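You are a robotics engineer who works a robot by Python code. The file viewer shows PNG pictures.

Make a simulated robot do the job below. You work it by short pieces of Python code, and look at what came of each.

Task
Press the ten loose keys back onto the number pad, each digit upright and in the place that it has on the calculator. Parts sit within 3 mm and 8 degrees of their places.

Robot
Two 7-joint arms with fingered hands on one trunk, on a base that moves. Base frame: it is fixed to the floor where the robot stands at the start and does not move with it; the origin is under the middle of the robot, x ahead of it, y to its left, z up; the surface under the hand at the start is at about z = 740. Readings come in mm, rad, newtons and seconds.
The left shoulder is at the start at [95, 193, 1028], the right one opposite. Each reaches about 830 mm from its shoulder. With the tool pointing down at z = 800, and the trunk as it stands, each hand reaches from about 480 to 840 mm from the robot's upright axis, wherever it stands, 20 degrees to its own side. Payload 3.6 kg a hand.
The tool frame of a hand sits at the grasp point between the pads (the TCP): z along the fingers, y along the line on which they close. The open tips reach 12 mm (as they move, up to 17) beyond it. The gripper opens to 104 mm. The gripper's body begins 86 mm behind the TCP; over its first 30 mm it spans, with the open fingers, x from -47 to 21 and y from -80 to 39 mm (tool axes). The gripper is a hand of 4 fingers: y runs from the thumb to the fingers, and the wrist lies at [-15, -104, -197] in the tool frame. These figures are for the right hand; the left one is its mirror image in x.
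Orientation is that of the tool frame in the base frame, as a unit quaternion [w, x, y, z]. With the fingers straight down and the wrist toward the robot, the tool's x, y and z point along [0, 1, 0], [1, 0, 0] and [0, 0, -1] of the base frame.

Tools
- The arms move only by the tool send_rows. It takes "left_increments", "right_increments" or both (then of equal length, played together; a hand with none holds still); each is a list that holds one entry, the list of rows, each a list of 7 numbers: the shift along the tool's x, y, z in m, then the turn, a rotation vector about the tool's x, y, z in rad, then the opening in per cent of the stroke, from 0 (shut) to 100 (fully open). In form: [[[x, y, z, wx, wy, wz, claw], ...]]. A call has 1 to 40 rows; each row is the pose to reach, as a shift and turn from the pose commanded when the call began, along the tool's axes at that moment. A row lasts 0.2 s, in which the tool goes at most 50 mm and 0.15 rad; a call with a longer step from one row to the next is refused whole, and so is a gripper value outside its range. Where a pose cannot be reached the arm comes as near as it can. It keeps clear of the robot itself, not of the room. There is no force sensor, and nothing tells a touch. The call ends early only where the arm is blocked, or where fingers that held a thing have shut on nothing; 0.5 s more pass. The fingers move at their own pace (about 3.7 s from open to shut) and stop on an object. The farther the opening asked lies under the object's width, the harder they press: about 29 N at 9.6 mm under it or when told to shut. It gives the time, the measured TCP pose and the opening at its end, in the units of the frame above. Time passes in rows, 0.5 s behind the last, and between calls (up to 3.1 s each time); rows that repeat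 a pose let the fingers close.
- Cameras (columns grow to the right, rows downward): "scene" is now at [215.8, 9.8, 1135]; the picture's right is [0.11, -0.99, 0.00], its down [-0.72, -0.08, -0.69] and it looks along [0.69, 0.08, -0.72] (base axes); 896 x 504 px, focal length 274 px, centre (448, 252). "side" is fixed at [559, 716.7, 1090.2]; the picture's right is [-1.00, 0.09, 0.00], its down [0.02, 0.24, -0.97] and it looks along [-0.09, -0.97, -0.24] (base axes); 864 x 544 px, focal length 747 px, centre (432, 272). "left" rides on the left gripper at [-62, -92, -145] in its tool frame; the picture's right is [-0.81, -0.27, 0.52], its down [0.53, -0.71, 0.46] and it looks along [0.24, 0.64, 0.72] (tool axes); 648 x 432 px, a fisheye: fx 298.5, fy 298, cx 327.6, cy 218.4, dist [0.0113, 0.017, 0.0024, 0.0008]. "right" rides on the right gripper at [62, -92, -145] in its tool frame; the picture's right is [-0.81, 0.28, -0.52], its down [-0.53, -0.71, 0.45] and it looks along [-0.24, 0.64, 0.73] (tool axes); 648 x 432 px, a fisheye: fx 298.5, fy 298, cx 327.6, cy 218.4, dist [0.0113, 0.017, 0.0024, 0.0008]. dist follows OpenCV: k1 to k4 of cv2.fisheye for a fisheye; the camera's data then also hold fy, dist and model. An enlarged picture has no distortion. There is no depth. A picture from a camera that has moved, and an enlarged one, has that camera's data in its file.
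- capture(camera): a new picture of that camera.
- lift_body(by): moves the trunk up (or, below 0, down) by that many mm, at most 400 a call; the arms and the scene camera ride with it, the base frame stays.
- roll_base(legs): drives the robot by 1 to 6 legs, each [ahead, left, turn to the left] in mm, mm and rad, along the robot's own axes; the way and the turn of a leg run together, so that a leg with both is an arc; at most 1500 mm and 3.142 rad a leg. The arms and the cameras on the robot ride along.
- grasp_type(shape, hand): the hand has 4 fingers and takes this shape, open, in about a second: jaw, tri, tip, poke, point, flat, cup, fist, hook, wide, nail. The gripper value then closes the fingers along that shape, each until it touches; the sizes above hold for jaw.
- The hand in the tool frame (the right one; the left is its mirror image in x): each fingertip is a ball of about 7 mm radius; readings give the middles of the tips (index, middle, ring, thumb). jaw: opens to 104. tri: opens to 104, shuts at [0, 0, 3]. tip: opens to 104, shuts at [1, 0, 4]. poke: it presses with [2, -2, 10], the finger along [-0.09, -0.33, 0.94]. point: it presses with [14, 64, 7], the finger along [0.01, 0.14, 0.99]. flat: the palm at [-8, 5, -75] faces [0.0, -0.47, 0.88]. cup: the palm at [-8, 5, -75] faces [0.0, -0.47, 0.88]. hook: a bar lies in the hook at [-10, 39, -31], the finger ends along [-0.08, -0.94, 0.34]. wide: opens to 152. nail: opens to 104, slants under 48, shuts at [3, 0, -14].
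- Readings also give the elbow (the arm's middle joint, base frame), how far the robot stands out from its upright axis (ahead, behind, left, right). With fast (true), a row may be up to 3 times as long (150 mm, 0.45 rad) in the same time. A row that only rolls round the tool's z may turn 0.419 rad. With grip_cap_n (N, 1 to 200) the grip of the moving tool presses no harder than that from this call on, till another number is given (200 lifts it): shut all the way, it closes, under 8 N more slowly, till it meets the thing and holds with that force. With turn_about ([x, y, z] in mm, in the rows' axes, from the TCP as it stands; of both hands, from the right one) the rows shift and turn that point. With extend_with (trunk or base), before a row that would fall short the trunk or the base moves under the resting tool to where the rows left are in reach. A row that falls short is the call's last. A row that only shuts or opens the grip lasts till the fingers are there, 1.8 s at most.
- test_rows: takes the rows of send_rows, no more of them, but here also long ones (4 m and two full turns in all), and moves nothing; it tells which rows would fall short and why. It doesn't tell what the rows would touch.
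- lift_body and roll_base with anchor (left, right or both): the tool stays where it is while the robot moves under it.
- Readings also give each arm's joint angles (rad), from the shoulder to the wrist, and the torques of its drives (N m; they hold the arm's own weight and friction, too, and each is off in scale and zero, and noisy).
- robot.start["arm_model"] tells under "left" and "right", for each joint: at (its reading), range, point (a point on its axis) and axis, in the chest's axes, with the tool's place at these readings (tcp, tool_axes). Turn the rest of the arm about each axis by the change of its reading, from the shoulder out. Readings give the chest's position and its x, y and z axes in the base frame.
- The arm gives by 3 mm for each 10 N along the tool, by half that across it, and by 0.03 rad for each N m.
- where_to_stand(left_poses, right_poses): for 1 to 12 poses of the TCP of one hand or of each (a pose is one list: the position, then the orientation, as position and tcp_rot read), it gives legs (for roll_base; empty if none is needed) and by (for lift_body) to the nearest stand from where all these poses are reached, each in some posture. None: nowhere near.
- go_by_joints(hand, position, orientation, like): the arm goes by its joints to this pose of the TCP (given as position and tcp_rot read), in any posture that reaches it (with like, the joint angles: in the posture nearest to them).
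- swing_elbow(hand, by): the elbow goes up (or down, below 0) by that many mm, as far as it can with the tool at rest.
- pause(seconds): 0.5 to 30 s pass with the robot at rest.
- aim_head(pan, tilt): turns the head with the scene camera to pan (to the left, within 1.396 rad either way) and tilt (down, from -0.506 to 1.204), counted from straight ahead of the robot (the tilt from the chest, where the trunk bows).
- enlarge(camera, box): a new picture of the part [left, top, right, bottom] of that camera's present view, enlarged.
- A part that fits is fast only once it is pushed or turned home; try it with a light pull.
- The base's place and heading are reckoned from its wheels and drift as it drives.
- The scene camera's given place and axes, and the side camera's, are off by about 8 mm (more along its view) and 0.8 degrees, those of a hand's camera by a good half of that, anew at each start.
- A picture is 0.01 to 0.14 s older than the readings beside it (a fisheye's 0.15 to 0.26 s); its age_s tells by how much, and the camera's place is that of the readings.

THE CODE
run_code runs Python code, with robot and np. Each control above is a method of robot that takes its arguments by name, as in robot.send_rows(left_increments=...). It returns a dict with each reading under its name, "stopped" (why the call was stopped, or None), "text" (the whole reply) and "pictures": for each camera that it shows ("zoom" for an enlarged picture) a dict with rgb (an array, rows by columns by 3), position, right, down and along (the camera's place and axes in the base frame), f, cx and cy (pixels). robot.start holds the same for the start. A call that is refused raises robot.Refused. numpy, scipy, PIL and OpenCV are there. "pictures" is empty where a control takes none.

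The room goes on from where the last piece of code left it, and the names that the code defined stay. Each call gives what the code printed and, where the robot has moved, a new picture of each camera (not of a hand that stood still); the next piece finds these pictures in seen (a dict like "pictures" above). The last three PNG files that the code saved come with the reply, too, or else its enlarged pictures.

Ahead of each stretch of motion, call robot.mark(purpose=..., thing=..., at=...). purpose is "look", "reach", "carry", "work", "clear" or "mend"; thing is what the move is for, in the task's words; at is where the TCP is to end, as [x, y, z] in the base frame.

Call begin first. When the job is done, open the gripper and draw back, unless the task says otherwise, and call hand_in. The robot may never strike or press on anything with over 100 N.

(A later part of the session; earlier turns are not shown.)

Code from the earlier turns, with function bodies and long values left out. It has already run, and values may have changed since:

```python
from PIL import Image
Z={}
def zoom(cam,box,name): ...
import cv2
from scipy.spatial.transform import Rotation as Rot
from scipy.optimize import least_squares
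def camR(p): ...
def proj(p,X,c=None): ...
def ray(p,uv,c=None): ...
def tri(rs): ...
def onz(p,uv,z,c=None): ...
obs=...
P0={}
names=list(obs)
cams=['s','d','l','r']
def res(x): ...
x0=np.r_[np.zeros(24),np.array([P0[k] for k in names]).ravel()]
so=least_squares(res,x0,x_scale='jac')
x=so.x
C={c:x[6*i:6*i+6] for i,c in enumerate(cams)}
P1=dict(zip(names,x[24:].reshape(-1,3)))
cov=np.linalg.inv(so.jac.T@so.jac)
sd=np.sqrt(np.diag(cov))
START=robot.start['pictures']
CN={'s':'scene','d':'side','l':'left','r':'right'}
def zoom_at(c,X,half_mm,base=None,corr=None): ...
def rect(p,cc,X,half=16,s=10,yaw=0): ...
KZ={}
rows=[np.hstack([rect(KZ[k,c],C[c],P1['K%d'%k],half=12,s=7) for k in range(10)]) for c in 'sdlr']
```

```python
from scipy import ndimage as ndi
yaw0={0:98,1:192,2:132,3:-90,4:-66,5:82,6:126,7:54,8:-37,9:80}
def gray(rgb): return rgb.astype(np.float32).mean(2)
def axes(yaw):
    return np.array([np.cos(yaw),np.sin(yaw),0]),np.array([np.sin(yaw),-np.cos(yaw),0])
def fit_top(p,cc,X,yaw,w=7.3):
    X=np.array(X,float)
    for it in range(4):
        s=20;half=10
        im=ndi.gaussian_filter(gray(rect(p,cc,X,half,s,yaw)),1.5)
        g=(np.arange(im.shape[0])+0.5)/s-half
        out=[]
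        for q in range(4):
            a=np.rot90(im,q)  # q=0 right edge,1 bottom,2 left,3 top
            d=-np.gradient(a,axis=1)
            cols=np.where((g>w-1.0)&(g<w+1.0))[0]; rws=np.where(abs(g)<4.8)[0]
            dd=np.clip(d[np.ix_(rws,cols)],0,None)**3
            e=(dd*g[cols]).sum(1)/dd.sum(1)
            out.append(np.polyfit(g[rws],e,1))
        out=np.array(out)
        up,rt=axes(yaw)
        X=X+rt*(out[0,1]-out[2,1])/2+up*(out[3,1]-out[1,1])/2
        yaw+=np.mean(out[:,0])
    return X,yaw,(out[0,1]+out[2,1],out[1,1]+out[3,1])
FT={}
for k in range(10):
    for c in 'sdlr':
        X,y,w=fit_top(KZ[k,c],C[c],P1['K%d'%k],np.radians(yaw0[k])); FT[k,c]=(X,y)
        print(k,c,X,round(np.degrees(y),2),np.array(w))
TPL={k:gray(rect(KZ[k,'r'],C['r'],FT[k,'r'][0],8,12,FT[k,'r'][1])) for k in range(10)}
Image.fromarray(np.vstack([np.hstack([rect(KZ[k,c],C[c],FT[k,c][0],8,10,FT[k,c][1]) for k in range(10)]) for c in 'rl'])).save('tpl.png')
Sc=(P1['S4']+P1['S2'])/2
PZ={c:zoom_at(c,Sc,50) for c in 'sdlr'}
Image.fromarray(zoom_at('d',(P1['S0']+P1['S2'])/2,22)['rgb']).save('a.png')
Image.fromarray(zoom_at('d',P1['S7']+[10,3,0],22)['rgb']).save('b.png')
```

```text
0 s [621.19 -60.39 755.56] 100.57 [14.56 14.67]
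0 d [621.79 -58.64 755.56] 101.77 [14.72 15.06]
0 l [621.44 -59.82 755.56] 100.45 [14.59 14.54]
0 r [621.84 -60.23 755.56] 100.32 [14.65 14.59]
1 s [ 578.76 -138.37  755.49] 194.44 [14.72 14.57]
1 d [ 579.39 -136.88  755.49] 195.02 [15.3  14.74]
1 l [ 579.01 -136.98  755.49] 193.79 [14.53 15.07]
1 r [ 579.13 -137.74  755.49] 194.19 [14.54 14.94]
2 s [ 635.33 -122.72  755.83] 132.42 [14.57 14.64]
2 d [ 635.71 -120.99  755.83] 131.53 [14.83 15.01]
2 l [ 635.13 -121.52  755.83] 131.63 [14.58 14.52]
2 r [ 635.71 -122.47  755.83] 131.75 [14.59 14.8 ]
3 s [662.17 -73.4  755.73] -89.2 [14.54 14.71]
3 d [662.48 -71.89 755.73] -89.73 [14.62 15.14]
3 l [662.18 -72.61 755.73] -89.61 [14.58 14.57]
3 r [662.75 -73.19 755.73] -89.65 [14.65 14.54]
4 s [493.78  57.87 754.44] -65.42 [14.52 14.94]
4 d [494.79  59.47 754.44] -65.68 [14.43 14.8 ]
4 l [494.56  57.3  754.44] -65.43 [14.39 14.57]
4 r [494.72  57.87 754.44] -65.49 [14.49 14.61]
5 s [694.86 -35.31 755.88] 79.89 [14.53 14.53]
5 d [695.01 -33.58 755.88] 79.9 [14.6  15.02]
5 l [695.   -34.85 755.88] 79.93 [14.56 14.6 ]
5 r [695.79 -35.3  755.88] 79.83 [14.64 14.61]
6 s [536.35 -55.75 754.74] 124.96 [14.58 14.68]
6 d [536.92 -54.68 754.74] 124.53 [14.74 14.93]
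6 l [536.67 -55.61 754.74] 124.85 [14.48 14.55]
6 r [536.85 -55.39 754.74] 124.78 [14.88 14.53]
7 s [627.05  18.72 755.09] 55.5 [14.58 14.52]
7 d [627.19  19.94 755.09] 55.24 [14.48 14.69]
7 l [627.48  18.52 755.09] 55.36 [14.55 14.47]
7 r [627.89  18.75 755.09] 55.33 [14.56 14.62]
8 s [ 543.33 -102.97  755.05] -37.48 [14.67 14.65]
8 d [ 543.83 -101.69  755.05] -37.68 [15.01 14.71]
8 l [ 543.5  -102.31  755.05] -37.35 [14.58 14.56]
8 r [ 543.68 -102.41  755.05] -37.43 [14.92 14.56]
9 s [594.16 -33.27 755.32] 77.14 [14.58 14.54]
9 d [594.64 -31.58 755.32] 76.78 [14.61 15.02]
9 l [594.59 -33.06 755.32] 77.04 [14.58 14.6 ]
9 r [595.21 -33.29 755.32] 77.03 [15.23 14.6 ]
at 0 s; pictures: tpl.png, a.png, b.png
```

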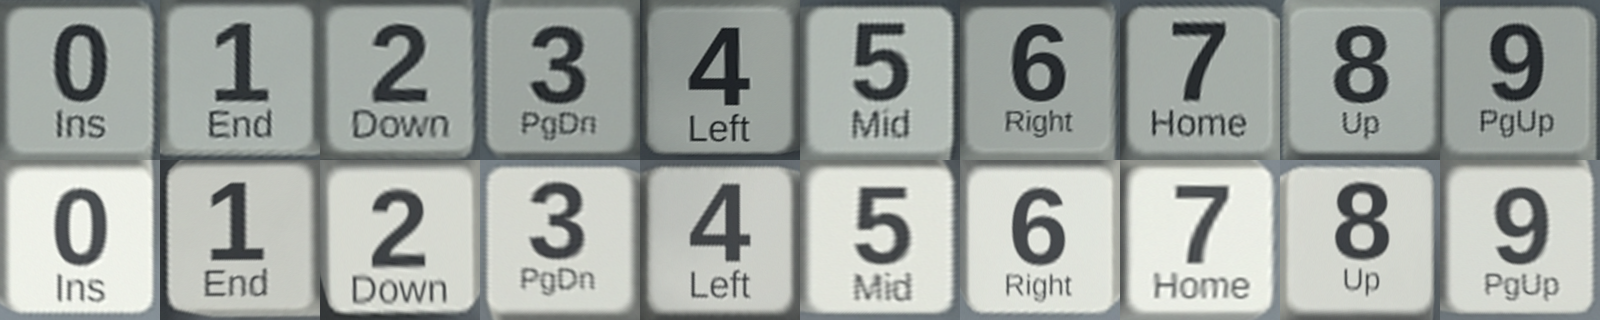

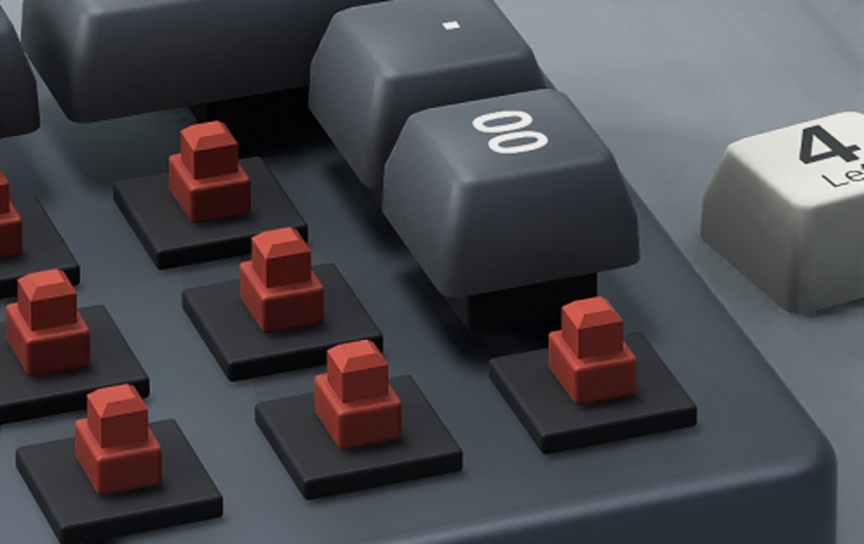

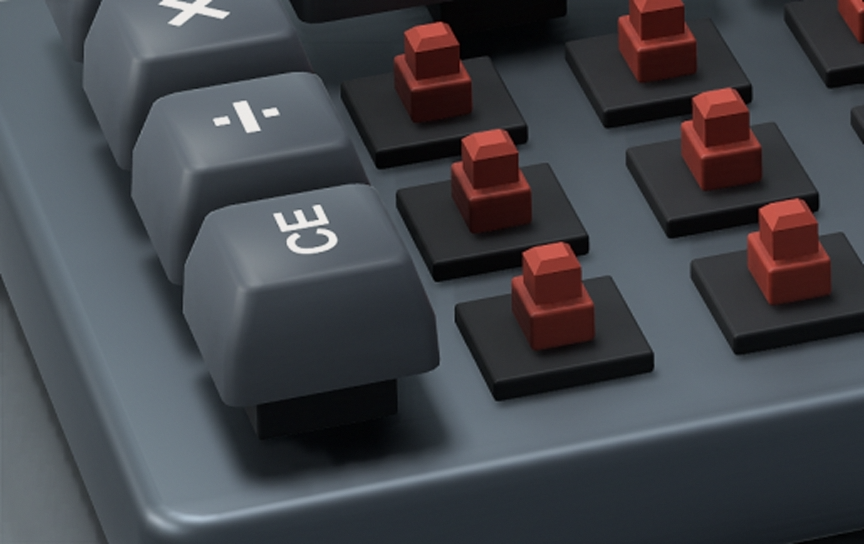

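```python
from scipy.spatial import ConvexHull
GRID={7:(1,-1),8:(1,0),9:(1,1),4:(0,-1),5:(0,0),6:(0,1),1:(-1,-1),2:(-1,0),3:(-1,1),0:(-2,-1)}
def stem_xyz(pad,k):
    up,rt=axes(pad[3]); i,j=GRID[k] if not isinstance(k,tuple) else k
    return np.array(pad[:3])+pad[4]*(i*up+j*rt)
def sq(X,yaw,w,dz):
    up,rt=axes(yaw)
    return np.array([X+w/2*(a*up+b*rt)+[0,0,dz] for a,b in ((1,-1),(1,1),(-1,1),(-1,-1))])
def stem_hulls(X,yaw,D):
    wt,hc,wp,hp,wb,hb=D
    return [np.vstack([sq(X,yaw,wt,0),sq(X,yaw,wp,-hc),sq(X,yaw,wp,-hp)]),np.vstack([sq(X,yaw,wb,-hp),sq(X,yaw,wb,-hb)])]
def sd_hull(uv,pts):
    e=ConvexHull(uv).equations
    return (pts@e[:,:2].T+e[:,2]).max(1)
def red_contour(p,uv0,n=60):
    a=p['rgb'].astype(np.float32)
    a=cv2.GaussianBlur(a,(0,0),0.7)
    r=a[...,0]-(a[...,1]+a[...,2])/2
    mx=ndi.maximum_filter(r,7); mn=ndi.minimum_filter(r,7)
    m=((r>(mx+mn)/2)&(mx>14)&(mn<10))|(mn>=10)
    m=ndi.binary_fill_holes(m)
    lab,nn=ndi.label(m)
    u,v=int(round(uv0[0])),int(round(uv0[1]))
    if not(0<=u<m.shape[1] and 0<=v<m.shape[0]) or lab[v,u]==0: return None
    mm=cv2.resize((lab==lab[v,u]).astype(np.float32),None,fx=4,fy=4,interpolation=cv2.INTER_LINEAR)>0.5
    cs,_=cv2.findContours(mm.astype(np.uint8),cv2.RETR_EXTERNAL,cv2.CHAIN_APPROX_NONE)
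    c=max(cs,key=len)[:,0,:].astype(float)
    c=(c+0.5)/4-0.5
    return c[np.linspace(0,len(c)-1,n,endpoint=False).astype(int)]
SZ={};SCn={}
for c in 'sdlr':
    for k in range(10):
        if c=='s' and k in (2,3): continue
        p=zoom_at(c,P1['S%d'%k]-[0,0,3],20); SZ[k,c]=p
        SCn[k,c]=red_contour(p,proj(p,P1['S%d'%k]-[0,0,3],C[c]))
pad=np.r_[P1['S5'],np.radians(16.1),21.15]; D=np.array([2.2,1.0,4.4,4.3,6.3,8.2])
def stem_res(p,cc,pad,k,D,pts):
    X=stem_xyz(pad,k); sc=np.linalg.norm(proj(p,X+camR(p)[:,0],cc)-proj(p,X,cc))
    return np.min([sd_hull(proj(p,h,cc),pts) for h in stem_hulls(X,pad[3],D)],0)/sc
KUV={(k,c):proj(KZ[k,c],FT[k,c][0],C[c]) for k in range(10) for c in 'sdlr'}
KYAW={k:np.median([FT[k,c][1] for c in 'slr']) for k in range(10)}
def res2(x):
    Cc={c:x[6*i:6*i+6] for i,c in enumerate(cams)}
    pad=x[24:29];D=x[29:35];zk=x[35];K=x[36:].reshape(10,2); r=[]
    for (k,c),pts in SCn.items():
        r.append(stem_res(SZ[k,c],Cc[c],pad,k,D,pts)/0.4)
    for (k,c),uv in KUV.items():
        t,d=ray(KZ[k,c],uv,Cc[c]); r.append(np.cross(np.r_[K[k],zk]-t,d)/0.15)
    for c in cams:
        s=1 if c in 'sd' else 0.55
        r.append(np.r_[Cc[c][:3]/(s*np.array([5,5,8])),Cc[c][3:]/(s*np.radians(0.5))])
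    return np.concatenate(r)
x0=np.r_[np.concatenate([C[c] for c in cams]),pad,D,755.3,np.array([P1['K%d'%k][:2] for k in range(10)]).ravel()]
so=least_squares(res2,x0,x_scale='jac',max_nfev=25)
x=so.x; C2={c:x[6*i:6*i+6] for i,c in enumerate(cams)}
for c in cams: print(c,C2[c][:3],np.degrees(C2[c][3:]))
pad=x[24:29];D=x[29:35];zk=x[35];K=x[36:].reshape(10,2)
print(pad,np.degrees(pad[3]),D,zk);print(K)
n=60*len(SCn);print(np.std(so.fun[:n])*0.4,np.std(so.fun[n:-24])*0.15,so.fun[-24:])
def draw(p,cc,polys,col=(0,255,0),im=None,pts=None):
    im=p['rgb'].copy() if im is None else im
    for P in polys:
        uv=proj(p,P,cc); cv2.polylines(im,[np.round(uv*16).astype(np.int32)],True,col,1,cv2.LINE_AA,4)
    if pts is not None:
        for q in pts: cv2.circle(im,tuple(int(round(v)) for v in q),1,(255,255,0),-1)
    return im
def stem_polys(X,yaw):
    wt,hc,wp,hp,wb,hb=D
    return [sq(X,yaw,wt,0),sq(X,yaw,wp,-hc),sq(X,yaw,wb,-hp),sq(X,yaw,wb,-hb)]
for c in 'sdr':
    Image.fromarray(draw(SZ[0,c],C2[c],sum([stem_polys(stem_xyz(pad,k),pad[3]) for k in (1,2,4)],[]),pts=SCn[0,c])).save(c+'.png')
```

```text
s [ -2.5  -15.75  18.02] [ 0.4  -0.9   0.23]
d [  4.39 -20.77  38.17] [-0.09 -0.07 -0.32]
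l [ 7.76  0.4  -1.82] [-0.28  0.28  0.14]
r [-10.29  -4.25  -1.06] [-0.29  0.06  0.28]
[555.98  98.01 792.65   0.28  19.85] 16.16552278205309 [1.53 1.19 3.95 3.9  5.61 7.03] 779.277565373554
[[ 607.73  -53.14]
 [ 567.64 -125.88]
 [ 620.74 -111.47]
 [ 646.09  -65.3 ]
 [ 488.28   57.48]
 [ 677.02  -29.73]
 [ 527.8   -48.71]
 [ 613.18   20.84]
 [ 534.25  -92.8 ]
 [ 582.44  -27.83]]
0.27504031129428624 0.04616967722294089 [-0.5  -3.15  2.25  0.79 -1.79  0.46  0.88 -4.15  4.77 -0.18 -0.14 -0.64  2.82  0.14 -0.41 -1.02  1.04  0.52 -3.74 -1.55 -0.24 -1.07  0.23  1.02]
at 0 s; pictures: s.png, d.png, r.png
```

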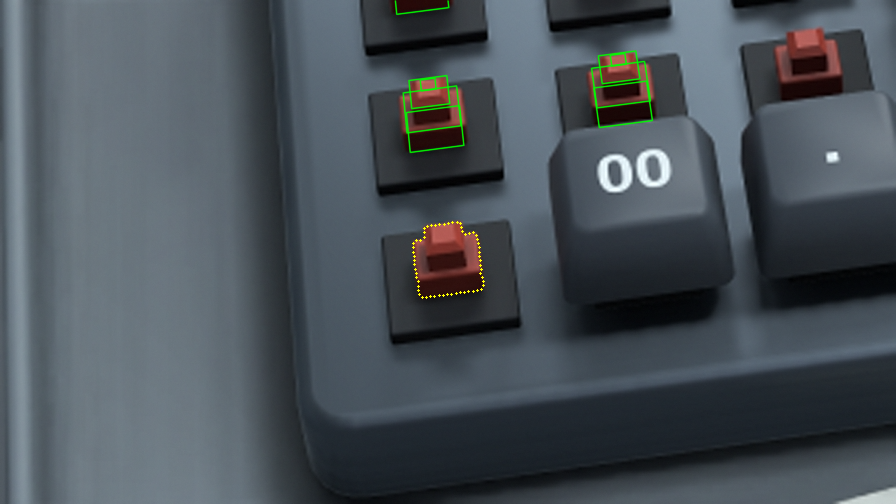

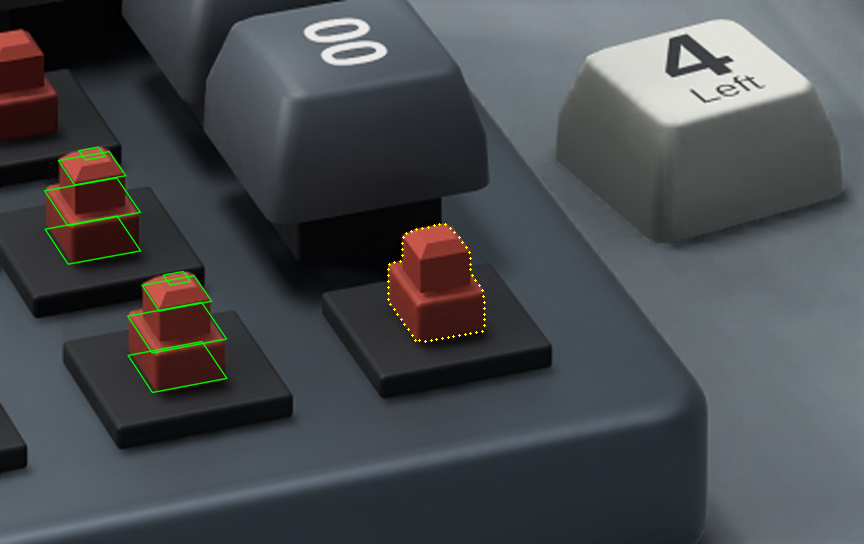

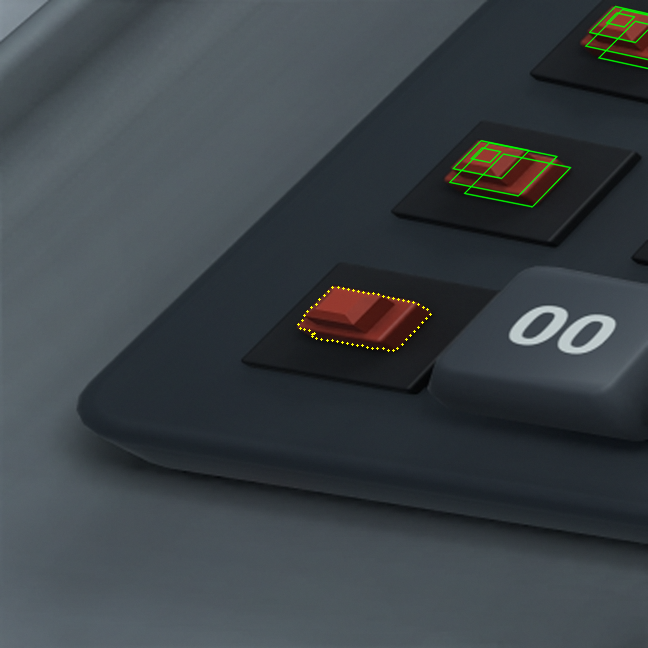

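```python
def sq(X,yaw,w,dz,wr=None):
    up,rt=axes(yaw); wr=w if wr is None else wr
    return np.array([np.asarray(X)+(w/2*a*up+wr/2*b*rt)+[0,0,dz] for a,b in ((1,-1),(1,1),(-1,1),(-1,-1))])
def stem_hulls(X,yaw,D):
    wt,hc,wp,hp,wb,hb,wb2=D
    return [np.vstack([sq(X,yaw,wt,0),sq(X,yaw,wp,-hc),sq(X,yaw,wp,-hp)]),np.vstack([sq(X,yaw,wb,-hp,wb2),sq(X,yaw,wb,-hb,wb2)])]
def stem_polys(X,yaw):
    wt,hc,wp,hp,wb,hb,wb2=D
    return [sq(X,yaw,wt,0),sq(X,yaw,wp,-hc),sq(X,yaw,wb,-hp,wb2),sq(X,yaw,wb,-hb,wb2)]
def pxmm(p,X):
    return p['f']/((np.asarray(X)-p['position'])@p['along'])
def stem_res(p,cc,pad,k,D,pts):
    X=stem_xyz(pad,k)
    return np.min([sd_hull(proj(p,h,cc),pts) for h in stem_hulls(X,pad[3],D)],0)/pxmm(p,P1['S%d'%k])
def res2(x):
    Cc={c:x[6*i:6*i+6] for i,c in enumerate(cams)}
    pad=x[24:29];D=x[29:36];zk=x[36];K=x[37:].reshape(10,2); r=[]
    for (k,c),pts in SCn.items():
        r.append(stem_res(SZ[k,c],Cc[c],pad,k,D,pts)/0.5)
    for (k,c),uv in KUV.items():
        r.append((proj(KZ[k,c],np.r_[K[k],zk],Cc[c])-uv)/pxmm(KZ[k,c],P1['K%d'%k])/0.15)
    for c in cams:
        s=1 if c in 'sd' else 0.55
        r.append(np.r_[Cc[c][:3]/(s*np.array([5,5,8])),Cc[c][3:]/(s*np.radians(0.5))])
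    return np.concatenate(r)
pad=np.r_[P1['S5'],np.radians(16.1),21.15]; D=np.array([2.2,1.0,4.2,4.3,5.6,7.8,7])
x0=np.r_[np.concatenate([C[c] for c in cams]),pad,D,755.3,np.array([P1['K%d'%k][:2] for k in range(10)]).ravel()]
so=least_squares(res2,x0,x_scale='jac',max_nfev=25)
x=so.x; C2={c:x[6*i:6*i+6] for i,c in enumerate(cams)}
for c in cams: print(c,C2[c][:3],np.degrees(C2[c][3:]))
pad=x[24:29];D=x[29:36];zk=x[36];K=x[37:].reshape(10,2)
print(pad,np.degrees(pad[3]),D,zk);print(K)
n=60*len(SCn);print(np.std(so.fun[:n])*0.5,np.std(so.fun[n:-24])*0.15,so.fun[-24:])
# heights from the side view
p=SZ[0,'d'];cc=C2['d']
def z_on_vertical(p,cc,uv,xy):
    t,d=ray(p,uv,cc); s=((np.asarray(xy)[:2]-t[:2])@d[:2])/(d[:2]@d[:2]); X=t+s*d
    return X[2],np.linalg.norm(X[:2]-xy[:2])
def key_polys(X,yaw,H=11.0,W=19.6,hs=3.5):
    return [sq(X,yaw,14.6,0),sq(X,yaw,W,-H+hs),sq(X,yaw,W,-H)]
X00=stem_xyz(pad,(-2,0))
print('00 top',z_on_vertical(p,cc,(345,45),X00))
print('00 bottom',z_on_vertical(p,cc,(385,207),X00-axes(pad[3])[1]*9.8))
print('plate top',z_on_vertical(p,cc,(468,364),stem_xyz(pad,0)-axes(pad[3])[1]*7),z_on_vertical(p,cc,(468,382),stem_xyz(pad,0)-axes(pad[3])[1]*7))
print('K4 bottom',z_on_vertical(p,cc,(750,222),np.r_[K[4],0]-axes(KYAW[4])[0]*9.8))
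Image.fromarray(draw(p,cc,sum([stem_polys(stem_xyz(pad,k),pad[3]) for k in (1,2,4)],[])+key_polys(np.r_[K[4],zk],KYAW[4])+key_polys(np.r_[X00[:2],z_on_vertical(p,cc,(345,45),X00)[0]],pad[3]))).save('d.png')
Image.fromarray(draw(KZ[3,'d'],cc,key_polys(np.r_[K[3],zk],KYAW[3]))).save('a.png')
Image.fromarray(draw(KZ[3,'r'],C2['r'],key_polys(np.r_[K[3],zk],KYAW[3]))).save('b.png')
```

```text
s [-0.26 -5.78 11.58] [ 0.4  -1.05  0.23]
d [ 0.09 -6.26 -1.49] [-0.1  -0.16 -0.34]
l [1.14 4.82 0.42] [-0.35  0.18  0.16]
r [ 2.23 -0.52  2.09] [-0.17  0.15  0.27]
[565.47 101.37 767.35   0.28  21.16] 16.24395652327933 [2.44 0.83 4.02 3.7  5.29 7.14 6.77] 753.3489639592949
[[ 620.88  -59.66]
 [ 578.2  -137.21]
 [ 634.81 -121.81]
 [ 661.8   -72.56]
 [ 493.41   58.04]
 [ 694.77  -34.61]
 [ 535.63  -55.09]
 [ 626.64   19.21]
 [ 542.54 -102.07]
 [ 593.91  -32.76]]
0.12730842924974264 0.06327596757291311 [-0.05 -1.16  1.45  0.79 -2.11  0.46  0.02 -1.25 -0.19 -0.2  -0.32 -0.68  0.41  1.75  0.1  -1.26  0.65  0.58  0.81 -0.19  0.47 -0.62  0.56  0.99]
00 top (np.float64(773.0886583255899), np.float64(0.058542947423245825))
00 bottom (np.float64(763.8534824831304), np.float64(0.08347306709233109))
plate top (np.float64(759.8039255493914), np.float64(0.09969524184774878)) (np.float64(758.272480903584), np.float64(0.10062714087181521))
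K4 bottom (np.float64(743.9420739656306), np.float64(0.5538028374008921))
at 0 s; pictures: d.png, a.png, b.png
```

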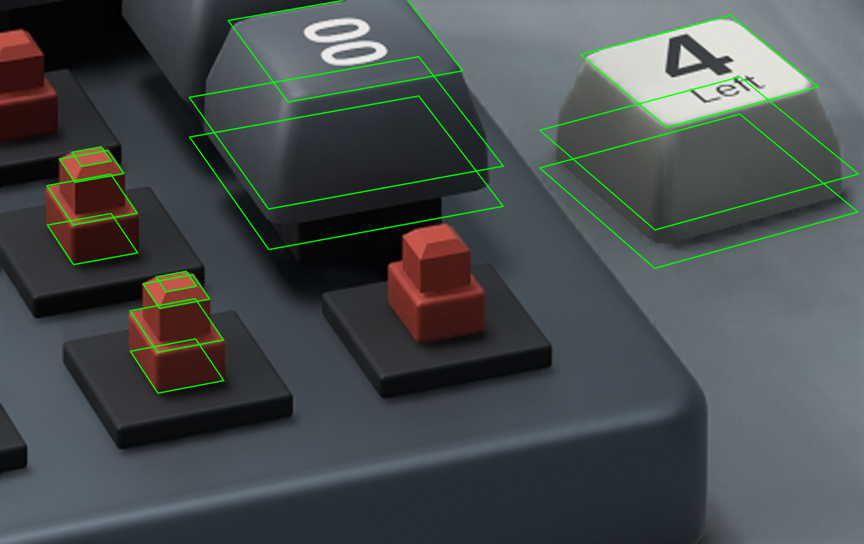

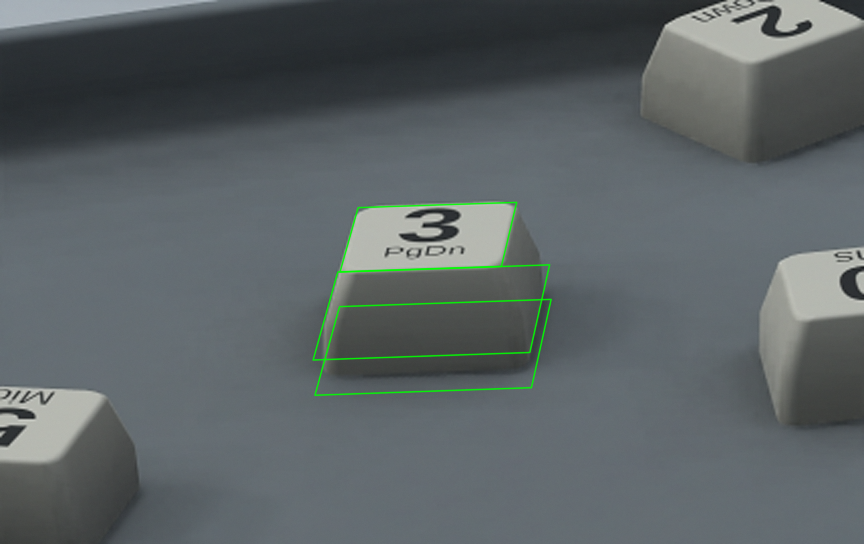

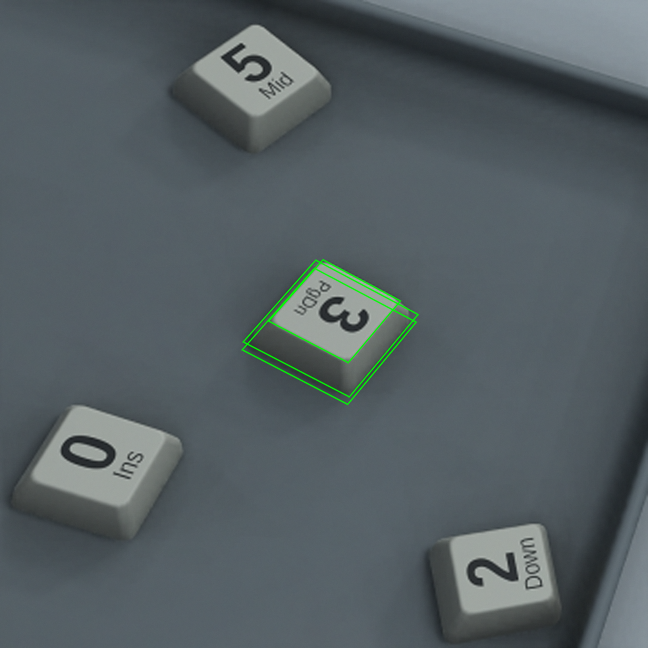

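```python
R0=np.array([[0,1,0],[1,0,0],[0,0,-1.]]).T
def Rz(a): return Rot.from_rotvec([0,0,a]).as_matrix()
def Ryaw(deg,tilt=0,roll=0): return Rz(np.radians(deg))@R0@Rot.from_rotvec([np.radians(tilt),0,0]).as_matrix()@Rot.from_rotvec([0,np.radians(roll),0]).as_matrix()
def q2R(q): return Rot.from_quat([q[1],q[2],q[3],q[0]]).as_matrix()
def R2q(R):
    q=Rot.from_matrix(R).as_quat(); return [q[3],q[0],q[1],q[2]]
CMD={'p':np.array(robot.start['right_position'],float),'R':Ryaw(0),'g':100.}
def to_rows(poses):
    return [list(map(float,np.r_[CMD['R'].T@(np.asarray(p)-CMD['p'])/1000,Rot.from_matrix(CMD['R'].T@R).as_rotvec(),g])) for p,R,g in poses]
def test(poses):
    return robot.test_rows(right_increments=[to_rows(poses)])['text']
for nm,xy in (('pad',pad[:2]),('K1',K[1]),('K2',K[2]),('K4',K[4]),('K6',K[6])):
    for sg in (1,-1):
        ps=[(np.r_[xy,780 if nm=='pad' else 757],Ryaw(sg*a),30) for a in range(0,230,10)]
        print(nm,sg,test(ps)[:420])
p=robot.enlarge(camera='scene',box=[375,200,590,325])['pictures']['zoom']
im=rect(p,C2['s'],[600,0,753.3],half=220,s=2.5)
Image.fromarray(im).save('a.png')
```

```text
pad 1 right hand would fall short: row 8, 9, 10, 11, 12, 13, 14, 15, 16, 17, 18, 19, 20, 21, 22, 23 (row 8: joint 7 at its end (1 is at the shoulder); short by 0.0 mm and 0.105 rad; no clear posture reaches the last pose from here; it does with the base 71.0 mm ahead and 71.0 to the left; it does with the tool turned by [0.332, -0.401, 0.0] rad about the base axes; with extend_with the robot looks for a place from which th
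pad -1 right hand would fall short: row 9, 10, 11, 12, 13, 14, 15, 16, 17, 18, 19, 20, 21, 22, 23 (row 9: the arm would meet the robot's body; short by 0.0 mm and 0.07 rad; the last pose is in reach with the trunk moved by -50.0 mm; with extend_with the robot looks for a place from which the rows are in reach)
right fingertips at the last pose, as now bent (base frame): [[516.0, 135.0, 777.0], [526.0, 149.0, 776.0], [537.0,
K1 1 right hand would fall short: row 6, 7, 8, 9, 10, 11, 12, 13, 14, 15, 16, 17, 18, 19, 20 (row 6: joint 7 at its end (1 is at the shoulder); short by 0.0 mm and 0.07 rad; another posture of the arm reaches the last pose; with extend_with the robot looks for a place from which the rows are in reach)
right fingertips at the last pose, as now bent (base frame): [[537.0, -178.0, 754.0], [525.0, -166.0, 753.0], [514.0, -153
K1 -1 right hand would fall short: row 20, 21, 22, 23 (row 20: joint 7 at its end (1 is at the shoulder); short by 0.0 mm and 2.182 rad; another posture of the arm reaches the last pose; with extend_with the robot looks for a place from which the rows are in reach)
right fingertips at the last pose, as now bent (base frame): [[529.0, -104.0, 754.0], [539.0, -90.0, 753.0], [550.0, -77.0, 757.0], [623.0, -174.0, 755.0]]
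K2 1 right hand would fall short: row 6, 7, 8, 9, 10, 11, 12, 13, 14, 15, 16, 17, 18, 19, 20, 21, 22, 23 (row 6: joint 7 at its end (1 is at the shoulder); short by 0.0 mm and 0.157 rad; the last pose is in reach with the trunk moved by -100.0 mm; with extend_with the robot looks for a place from which the rows are in reach)
right fingertips at the last pose, as now bent (base frame): [[593.0, -163.0, 754.0], [582.0, -150
K2 -1 right hand would fall short: row 14, 15, 16, 17, 18, 19, 20, 21, 22, 23 (row 14: the arm is stretched; short by 2.0 mm and 0.209 rad; the last pose is in reach with the trunk moved by -100.0 mm; with extend_with the robot looks for a place from which the rows are in reach)
right fingertips at the last pose, as now bent (base frame): [[586.0, -88.0, 754.0], [596.0, -75.0, 753.0], [607.0, -62.0, 757.0], [679.0, -159.0,
K4 1 right hand would fall short: row 9, 10, 11, 12, 13, 14, 15, 16, 17, 18, 19, 20 (row 9: joint 7 at its end (1 is at the shoulder); short by 2.0 mm and 0.105 rad; another posture of the arm reaches the last pose; with extend_with the robot looks for a place from which the rows are in reach)
right fingertips at the last pose, as now bent (base frame): [[452.0, 17.0, 754.0], [440.0, 29.0, 753.0], [429.0, 42.0, 757.0], [5
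K4 -1 right hand would fall short: row 20, 21, 22, 23 (row 20: joint 7 at its end (1 is at the shoulder); short by 0.0 mm and 1.693 rad; another posture of the arm reaches the last pose; with extend_with the robot looks for a place from which the rows are in reach)
right fingertips at the last pose, as now bent (base frame): [[444.0, 92.0, 754.0], [454.0, 105.0, 753.0], [465.0, 118.0, 757.0], [538.0, 21.0, 755.0]]
K6 1 right hand would fall short: row 8, 9, 10, 11, 12, 13, 14, 15, 16, 17, 18, 19, 20 (row 8: joint 7 at its end (1 is at the shoulder); short by 0.0 mm and 0.192 rad; another posture of the arm reaches the last pose; with extend_with the robot looks for a place from which the rows are in reach)
right fingertips at the last pose, as now bent (base frame): [[494.0, -96.0, 754.0], [482.0, -84.0, 753.0], [472.0, -71.0, 757.
K6 -1 right hand would fall short: row 20, 21, 22, 23 (row 20: joint 7 at its end (1 is at the shoulder); short by 0.0 mm and 1.937 rad; another posture of the arm reaches the last pose; with extend_with the robot looks for a place from which the rows are in reach)
right fingertips at the last pose, as now bent (base frame): [[486.0, -22.0, 754.0], [497.0, -8.0, 753.0], [507.0, 5.0, 757.0], [580.0, -92.0, 755.0]]
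at 0 s; pictures: scene, side, a.png
```

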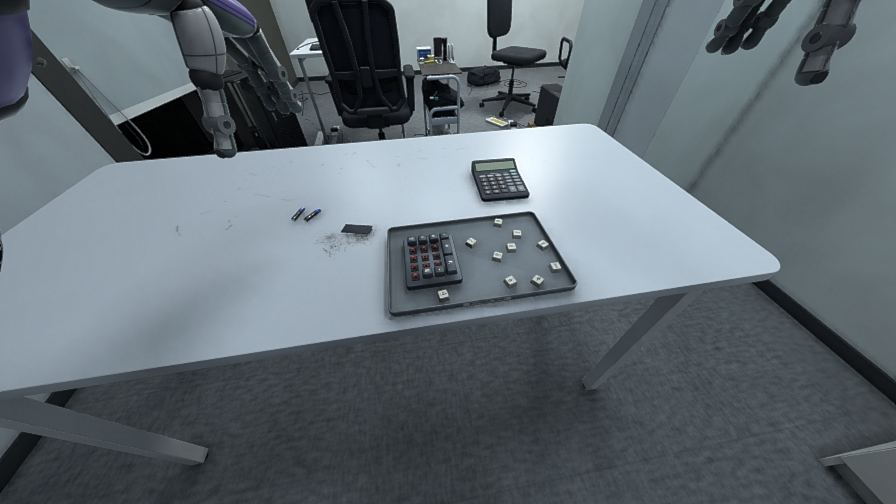

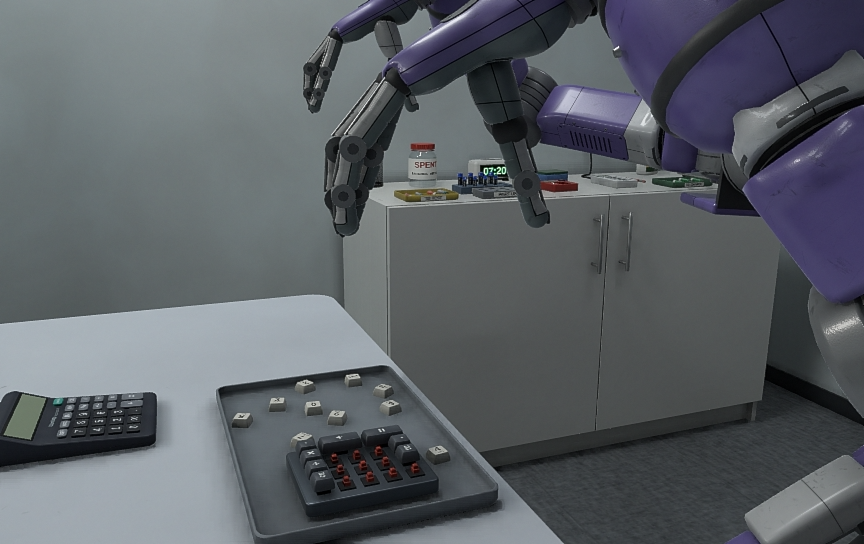

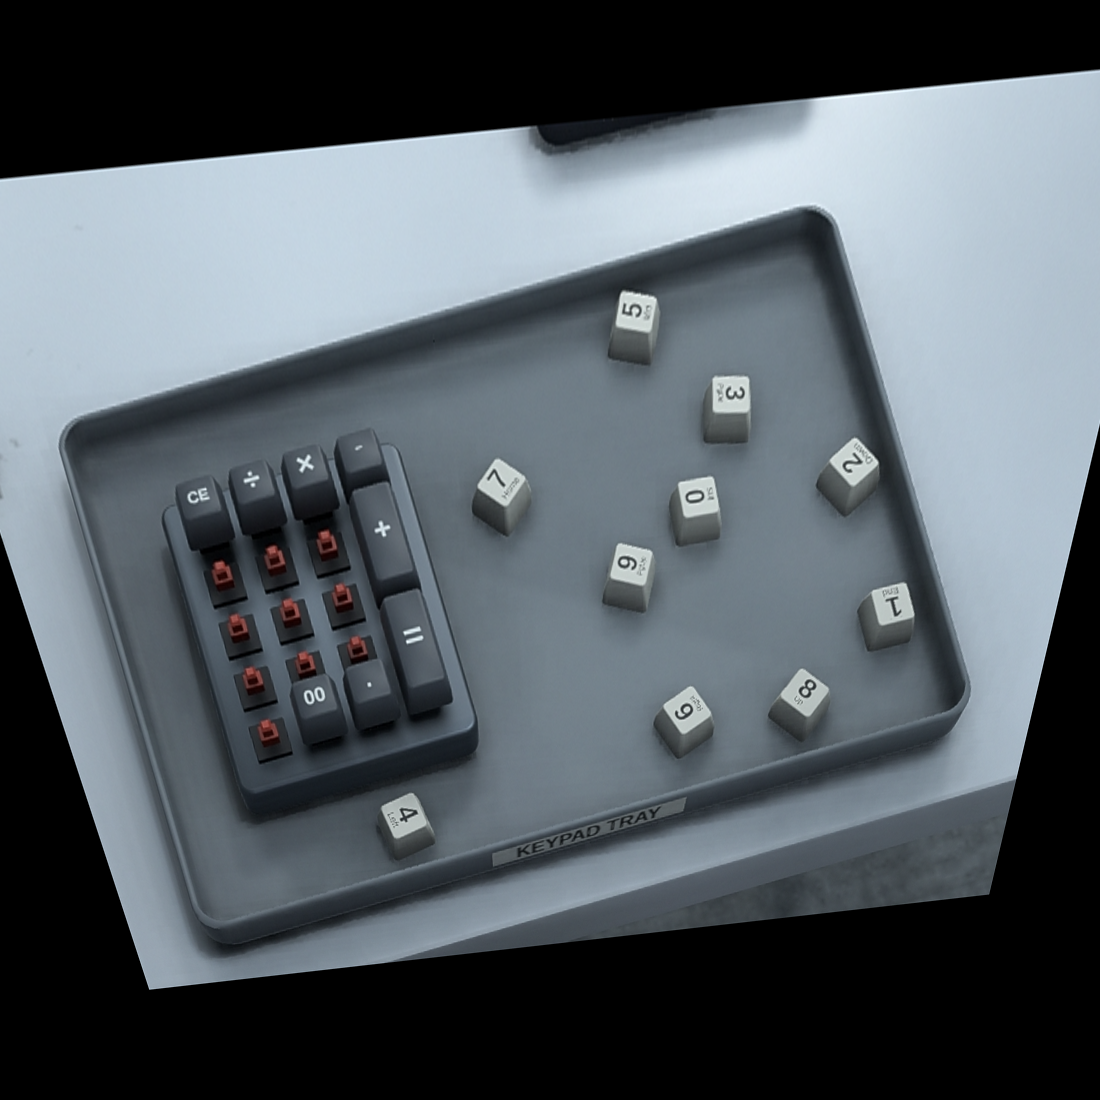

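```python
import re
LP=np.array(robot.start['left_position'],float)
def testL(poses):
    rows=[list(map(float,np.r_[R0.T@(np.asarray(p)-LP)/1000,Rot.from_matrix(R0.T@R).as_rotvec(),g])) for p,R,g in poses]
    return robot.test_rows(left_increments=[rows])['text']
def short(t): 
    t=t.split('\n')[0]; return re.sub(r'; with extend_with.*','',t)
for nm,xy in (('pad',pad[:2]),('K1',K[1]),('K2',K[2]),('K3',K[3]),('K5',K[5]),('K4',K[4]),('K6',K[6])):
    for sg in (1,-1):
        ps=[(np.r_[xy[0],-xy[1],780 if nm=='pad' else 755],Ryaw(-sg*a),30) for a in range(0,220,10)]
        print('mirror',nm,sg,short(testL(ps)))
AM=robot.start['arm_model']['right']
def fk(q,st=robot.start,AM=AM):
    T=np.eye(4); pts=[]
    for i in range(7):
        a=np.array(AM['axis'][i]);a/=np.linalg.norm(a);pt=np.array(AM['point'][i])
        pts.append(T[:3,:3]@pt+T[:3,3])
        R=Rot.from_rotvec(a*(q[i]-AM['at'][i])).as_matrix()
        M=np.eye(4);M[:3,:3]=R;M[:3,3]=pt-R@pt;T=T@M
    Rc=np.array(st['chest axes']).T;pc=np.array(st['chest position'])
    return pc+Rc@(T[:3,:3]@AM['tcp']+T[:3,3]),Rc@T[:3,:3]@np.array(AM['tool_axes']).T,[pc+Rc@p for p in pts]
print(fk(robot.start['right_joint angles']))
```

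```text
mirror pad 1 left hand would fall short: row 15, 16, 17, 18, 19, 20, 21, 22 (row 15: the arm is stretched; short by 1.0 mm and 0.087 rad; no clear posture reaches the last pose from here; it does with the base 71.0 mm ahead and -71.0 to the left and the trunk moved by -150.0; it does with the tool turned by [-0.262, -0.454, 0.0] rad about the base axes
mirror pad -1 left hand would fall short: row 9, 10, 11, 12, 13, 14, 15, 16, 17, 18, 19, 20, 21, 22 (row 9: the arm would meet the robot's body; short by 0.0 mm and 0.07 rad; the last pose is in reach with the trunk moved by -100.0 mm
mirror K1 1 left hand would fall short: row 20, 21, 22 (row 20: joint 3, 7 at its end (1 is at the shoulder); short by 1.0 mm and 0.384 rad; another posture of the arm reaches the last pose
mirror K1 -1 left hand would fall short: row 17, 18, 19, 20 (row 17: joint 3, 7 at its end (1 is at the shoulder); short by 2.0 mm and 0.209 rad; another posture of the arm reaches the last pose
mirror K2 1 left hand would fall short: row 13, 14, 15, 16, 17, 18, 19, 20, 21, 22 (row 13: the arm is stretched; short by 1.0 mm and 0.07 rad; no clear posture reaches the last pose from here; it does with the base 100.0 mm ahead and 0.0 to the left; it does with the tool turned by [-0.262, -0.454, 0.0] rad about the base axes
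mirror K2 -1 left hand would fall short: row 14, 15, 16, 17, 18, 19, 20, 21, 22 (row 14: the arm is stretched; short by 3.0 mm and 0.209 rad; no clear posture reaches the last pose from here; it does with the base 100.0 mm ahead and 0.0 to the left; it does with the tool turned by [0.262, -0.454, 0.0] rad about the base axes
mirror K3 1 left hand would fall short: row 12, 13, 14, 15, 16, 17, 18, 19, 20, 21, 22 (row 12: the arm is stretched; short by 2.0 mm and 0.175 rad; no clear posture reaches the last pose from here; it does with the base 100.0 mm ahead and 0.0 to the left and the trunk moved by -150.0
mirror K3 -1 left hand would fall short: row 11, 12, 13, 14, 15, 16, 17, 18, 19, 20, 21, 22 (row 11: the arm is stretched; short by 1.0 mm and 0.14 rad; no clear posture reaches the last pose from here; it does with the base 100.0 mm ahead and 0.0 to the left and the trunk moved by -150.0
mirror K5 1 left hand would fall short: row 10, 11, 12, 13, 14, 15, 16, 17, 18, 19, 20, 21, 22 (row 10: the arm is stretched; short by 1.0 mm and 0.175 rad; no clear posture reaches the last pose from here; it does with the base 200.0 mm ahead and 0.0 to the left
mirror K5 -1 left hand would fall short: row 8, 9, 10, 11, 12, 13, 14, 15, 16, 17, 18, 19, 20, 21, 22 (row 8: the arm is stretched; short by 1.0 mm and 0.052 rad; no clear posture reaches the last pose from here; it does with the base 200.0 mm ahead and 0.0 to the left
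mirror K4 1 left hand would fall short: row 20, 21, 22 (row 20: the arm would meet the robot's body; short by 0.0 mm and 1.082 rad; another posture of the arm reaches the last pose
mirror K4 -1 left hand would fall short: row 13, 14, 15, 16, 17, 18, 19, 20 (row 13: the arm would meet the robot's body; short by 0.0 mm and 0.209 rad; another posture of the arm reaches the last pose
mirror K6 1 left hand would fall short: row 20, 21, 22 (row 20: joint 3, 7 at its end (1 is at the shoulder); short by 2.0 mm and 0.698 rad; another posture of the arm reaches the last pose
mirror K6 -1 left hand would fall short: row 15, 16, 17, 18, 19, 20 (row 15: joint 3, 7 at its end (1 is at the shoulder); short by 2.0 mm and 0.175 rad; another posture of the arm reaches the last pose
(array([ 561.23, -227.94, 1071.14]), array([[ 0.,  1.,  0.],
       [ 1., -0.,  0.],
       [ 0.,  0., -1.]]), [array([  94.68, -125.7 , 1027.81]), array([  94.68, -193.7 , 1027.81]), array([ 160.47, -260.13, 1031.87]), array([ 327.91, -400.11, 1062.09]), array([ 384.28, -362.32, 1130.98]), array([ 456.56, -242.94, 1268.34]), array([ 489.73, -242.95, 1224.39])])
at 0 s; pictures: scene, side
```

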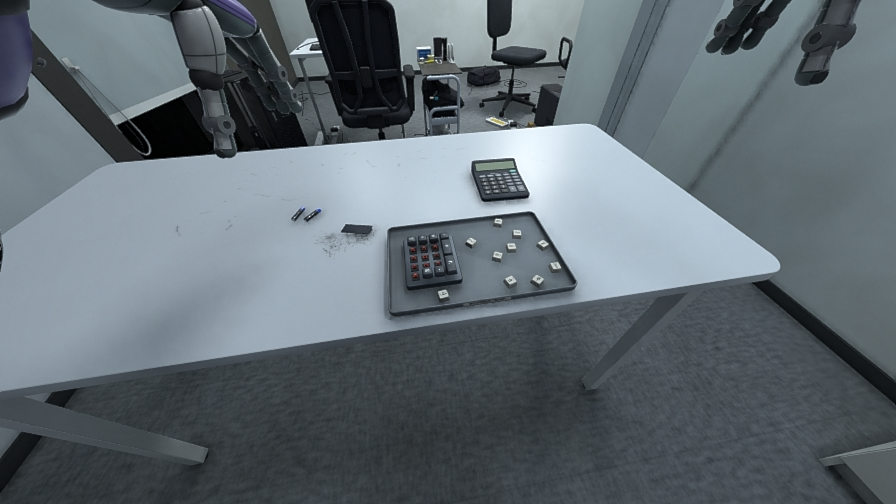

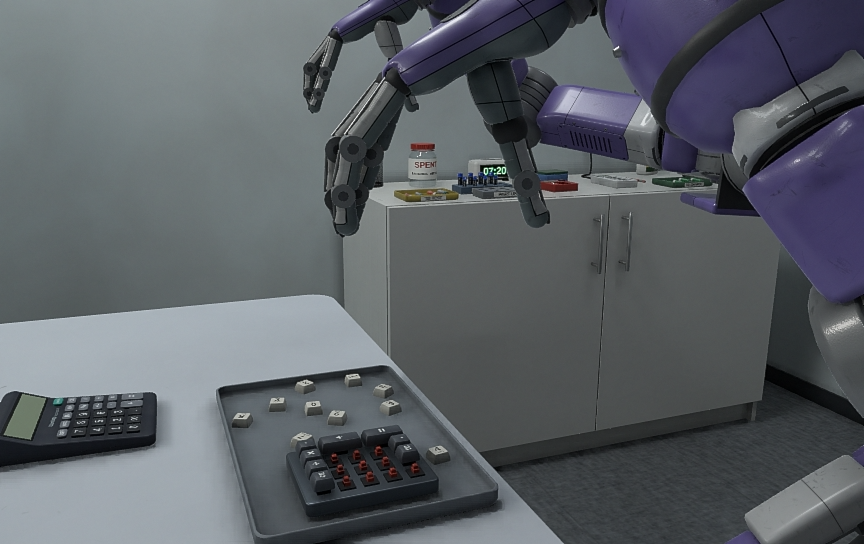

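```python
M1=np.diag([1,-1,1.]);M2=np.diag([-1,1,1.])
def testM(poses,dx=0,dy=0,dz=0):
    return short(testL([(M1@(np.asarray(p)-[dx,dy,dz]),M1@R@M2,g) for p,R,g in poses]))
PY=np.degrees(pad[3])
def seq(k,a,b,roll=0):
    A=np.r_[K[k],755];B=stem_xyz(pad,k)+[0,0,7]
    ps=[(np.array([580,60,820])*(1-s)+s*(A+[0,0,40]),Ryaw(16*(1-s)+a*s,0,roll),30) for s in np.linspace(0,1,4)]+[(A,Ryaw(a,0,roll),30)]
    ps+=[((A+[0,0,50])*(1-s)+s*(B+[0,0,30]),Ryaw(a*(1-s)+b*s,0,roll),30) for s in np.linspace(0,1,4)]+[(B,Ryaw(b,0,roll),30)]
    return ps
jobs=[(4,-65.4,PY),(5,79.9,PY),(6,124.8,PY),(0,100.4,PY),(8,52.6,PY+90),(8,-37.4,PY),(7,55.4,PY),(9,77,PY),(3,-89.6,PY),(3,0.4,PY+90)]
for j in jobs: print(j,testM(seq(*j))[:230])
for j in [(2,41.8,PY-90),(1,194.2,PY),(1,-165.8,PY)]:
    for roll in (-20,-10,0,10,20): print(j,roll,testM(seq(*j,roll=roll))[:200])
    print('  present posture',short(test(seq(*j)))[:200])
```

```text
(4, -65.4, np.float64(16.24395652327933)) every row is in reach
(5, 79.9, np.float64(16.24395652327933)) every row is in reach
(6, 124.8, np.float64(16.24395652327933)) every row is in reach
(0, 100.4, np.float64(16.24395652327933)) every row is in reach
(8, 52.6, np.float64(106.24395652327934)) every row is in reach
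(8, -37.4, np.float64(16.24395652327933)) every row is in reach
(7, 55.4, np.float64(16.24395652327933)) every row is in reach
(9, 77, np.float64(16.24395652327933)) every row is in reach
(3, -89.6, np.float64(16.24395652327933)) every row is in reach
(3, 0.4, np.float64(106.24395652327934)) every row is in reach
(2, 41.8, np.float64(-73.75604347672066)) -20 left hand would fall short: row 9, 10 (row 9: the arm would meet the robot's body; short by 35.0 mm and 0.297 rad; no clear posture reaches the last pose from here; it does with the base 71.0 mm ahead
(2, 41.8, np.float64(-73.75604347672066)) -10 left hand would fall short: row 9, 10 (row 9: the arm would meet the robot's body; short by 11.0 mm and 0.087 rad; no clear posture reaches the last pose from here; it does with the base 100.0 mm ahea
(2, 41.8, np.float64(-73.75604347672066)) 0 every row is in reach
(2, 41.8, np.float64(-73.75604347672066)) 10 every row is in reach
(2, 41.8, np.float64(-73.75604347672066)) 20 every row is in reach
  present posture right hand would fall short: row 4, 5, 6 (row 4: joint 7 at its end (1 is at the shoulder); short by 7.0 mm and 0.017 rad; another posture of the arm reaches the last pose
(1, 194.2, np.float64(16.24395652327933)) -20 every row is in reach
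(1, 194.2, np.float64(16.24395652327933)) -10 left hand would fall short: row 4, 5, 6 (row 4: joint 3, 7 at its end (1 is at the shoulder); short by 2.0 mm and 0.105 rad; another posture of the arm reaches the last pose
(1, 194.2, np.float64(16.24395652327933)) 0 left hand would fall short: row 4, 5, 6, 7 (row 4: joint 3, 7 at its end (1 is at the shoulder); short by 4.0 mm and 0.314 rad; another posture of the arm reaches the last pose
(1, 194.2, np.float64(16.24395652327933)) 10 left hand would fall short: row 4, 5, 6, 7 (row 4: joint 3, 7 at its end (1 is at the shoulder); short by 8.0 mm and 0.611 rad; another posture of the arm reaches the last pose
(1, 194.2, np.float64(16.24395652327933)) 20 left hand would fall short: row 3, 4, 5, 6, 7, 8 (row 3: the arm is stretched; short by 26.0 mm and 0.419 rad; another posture of the arm reaches the last pose
  present posture right hand would fall short: row 2, 3, 4, 7, 8, 9 (row 2: joint 7 at its end (1 is at the shoulder); short by 20.0 mm and 0.314 rad; another posture of the arm reaches the last pose
(1, -165.8, np.float64(16.24395652327933)) -20 left hand would fall short: row 4, 7 (row 4: joint 3, 6 at its end (1 is at the shoulder); short by 61.0 mm and 1.012 rad; another posture of the arm reaches the last pose
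(1, -165.8, np.float64(16.24395652327933)) -10 left hand would fall short: row 4, 5, 6 (row 4: joint 3, 7 at its end (1 is at the shoulder); short by 7.0 mm and 0.105 rad; another posture of the arm reaches the last pose
(1, -165.8, np.float64(16.24395652327933)) 0 left hand would fall short: row 4, 5, 6, 7 (row 4: joint 3, 7 at its end (1 is at the shoulder); short by 20.0 mm and 0.332 rad; another posture of the arm reaches the last pose
(1, -165.8, np.float64(16.24395652327933)) 10 left hand would fall short: row 4, 5, 6, 7 (row 4: joint 3, 7 at its end (1 is at the shoulder); short by 42.0 mm and 0.663 rad; another posture of the arm reaches the last pose
(1, -165.8, np.float64(16.24395652327933)) 20 left hand would fall short: row 3, 4, 5, 6, 7, 8 (row 3: joint 6, 7 at its end (1 is at the shoulder); short by 12.0 mm and 0.192 rad; another posture of the arm reaches the last pose
  present posture every row is in reach
at 0 s; pictures: scene, side
```

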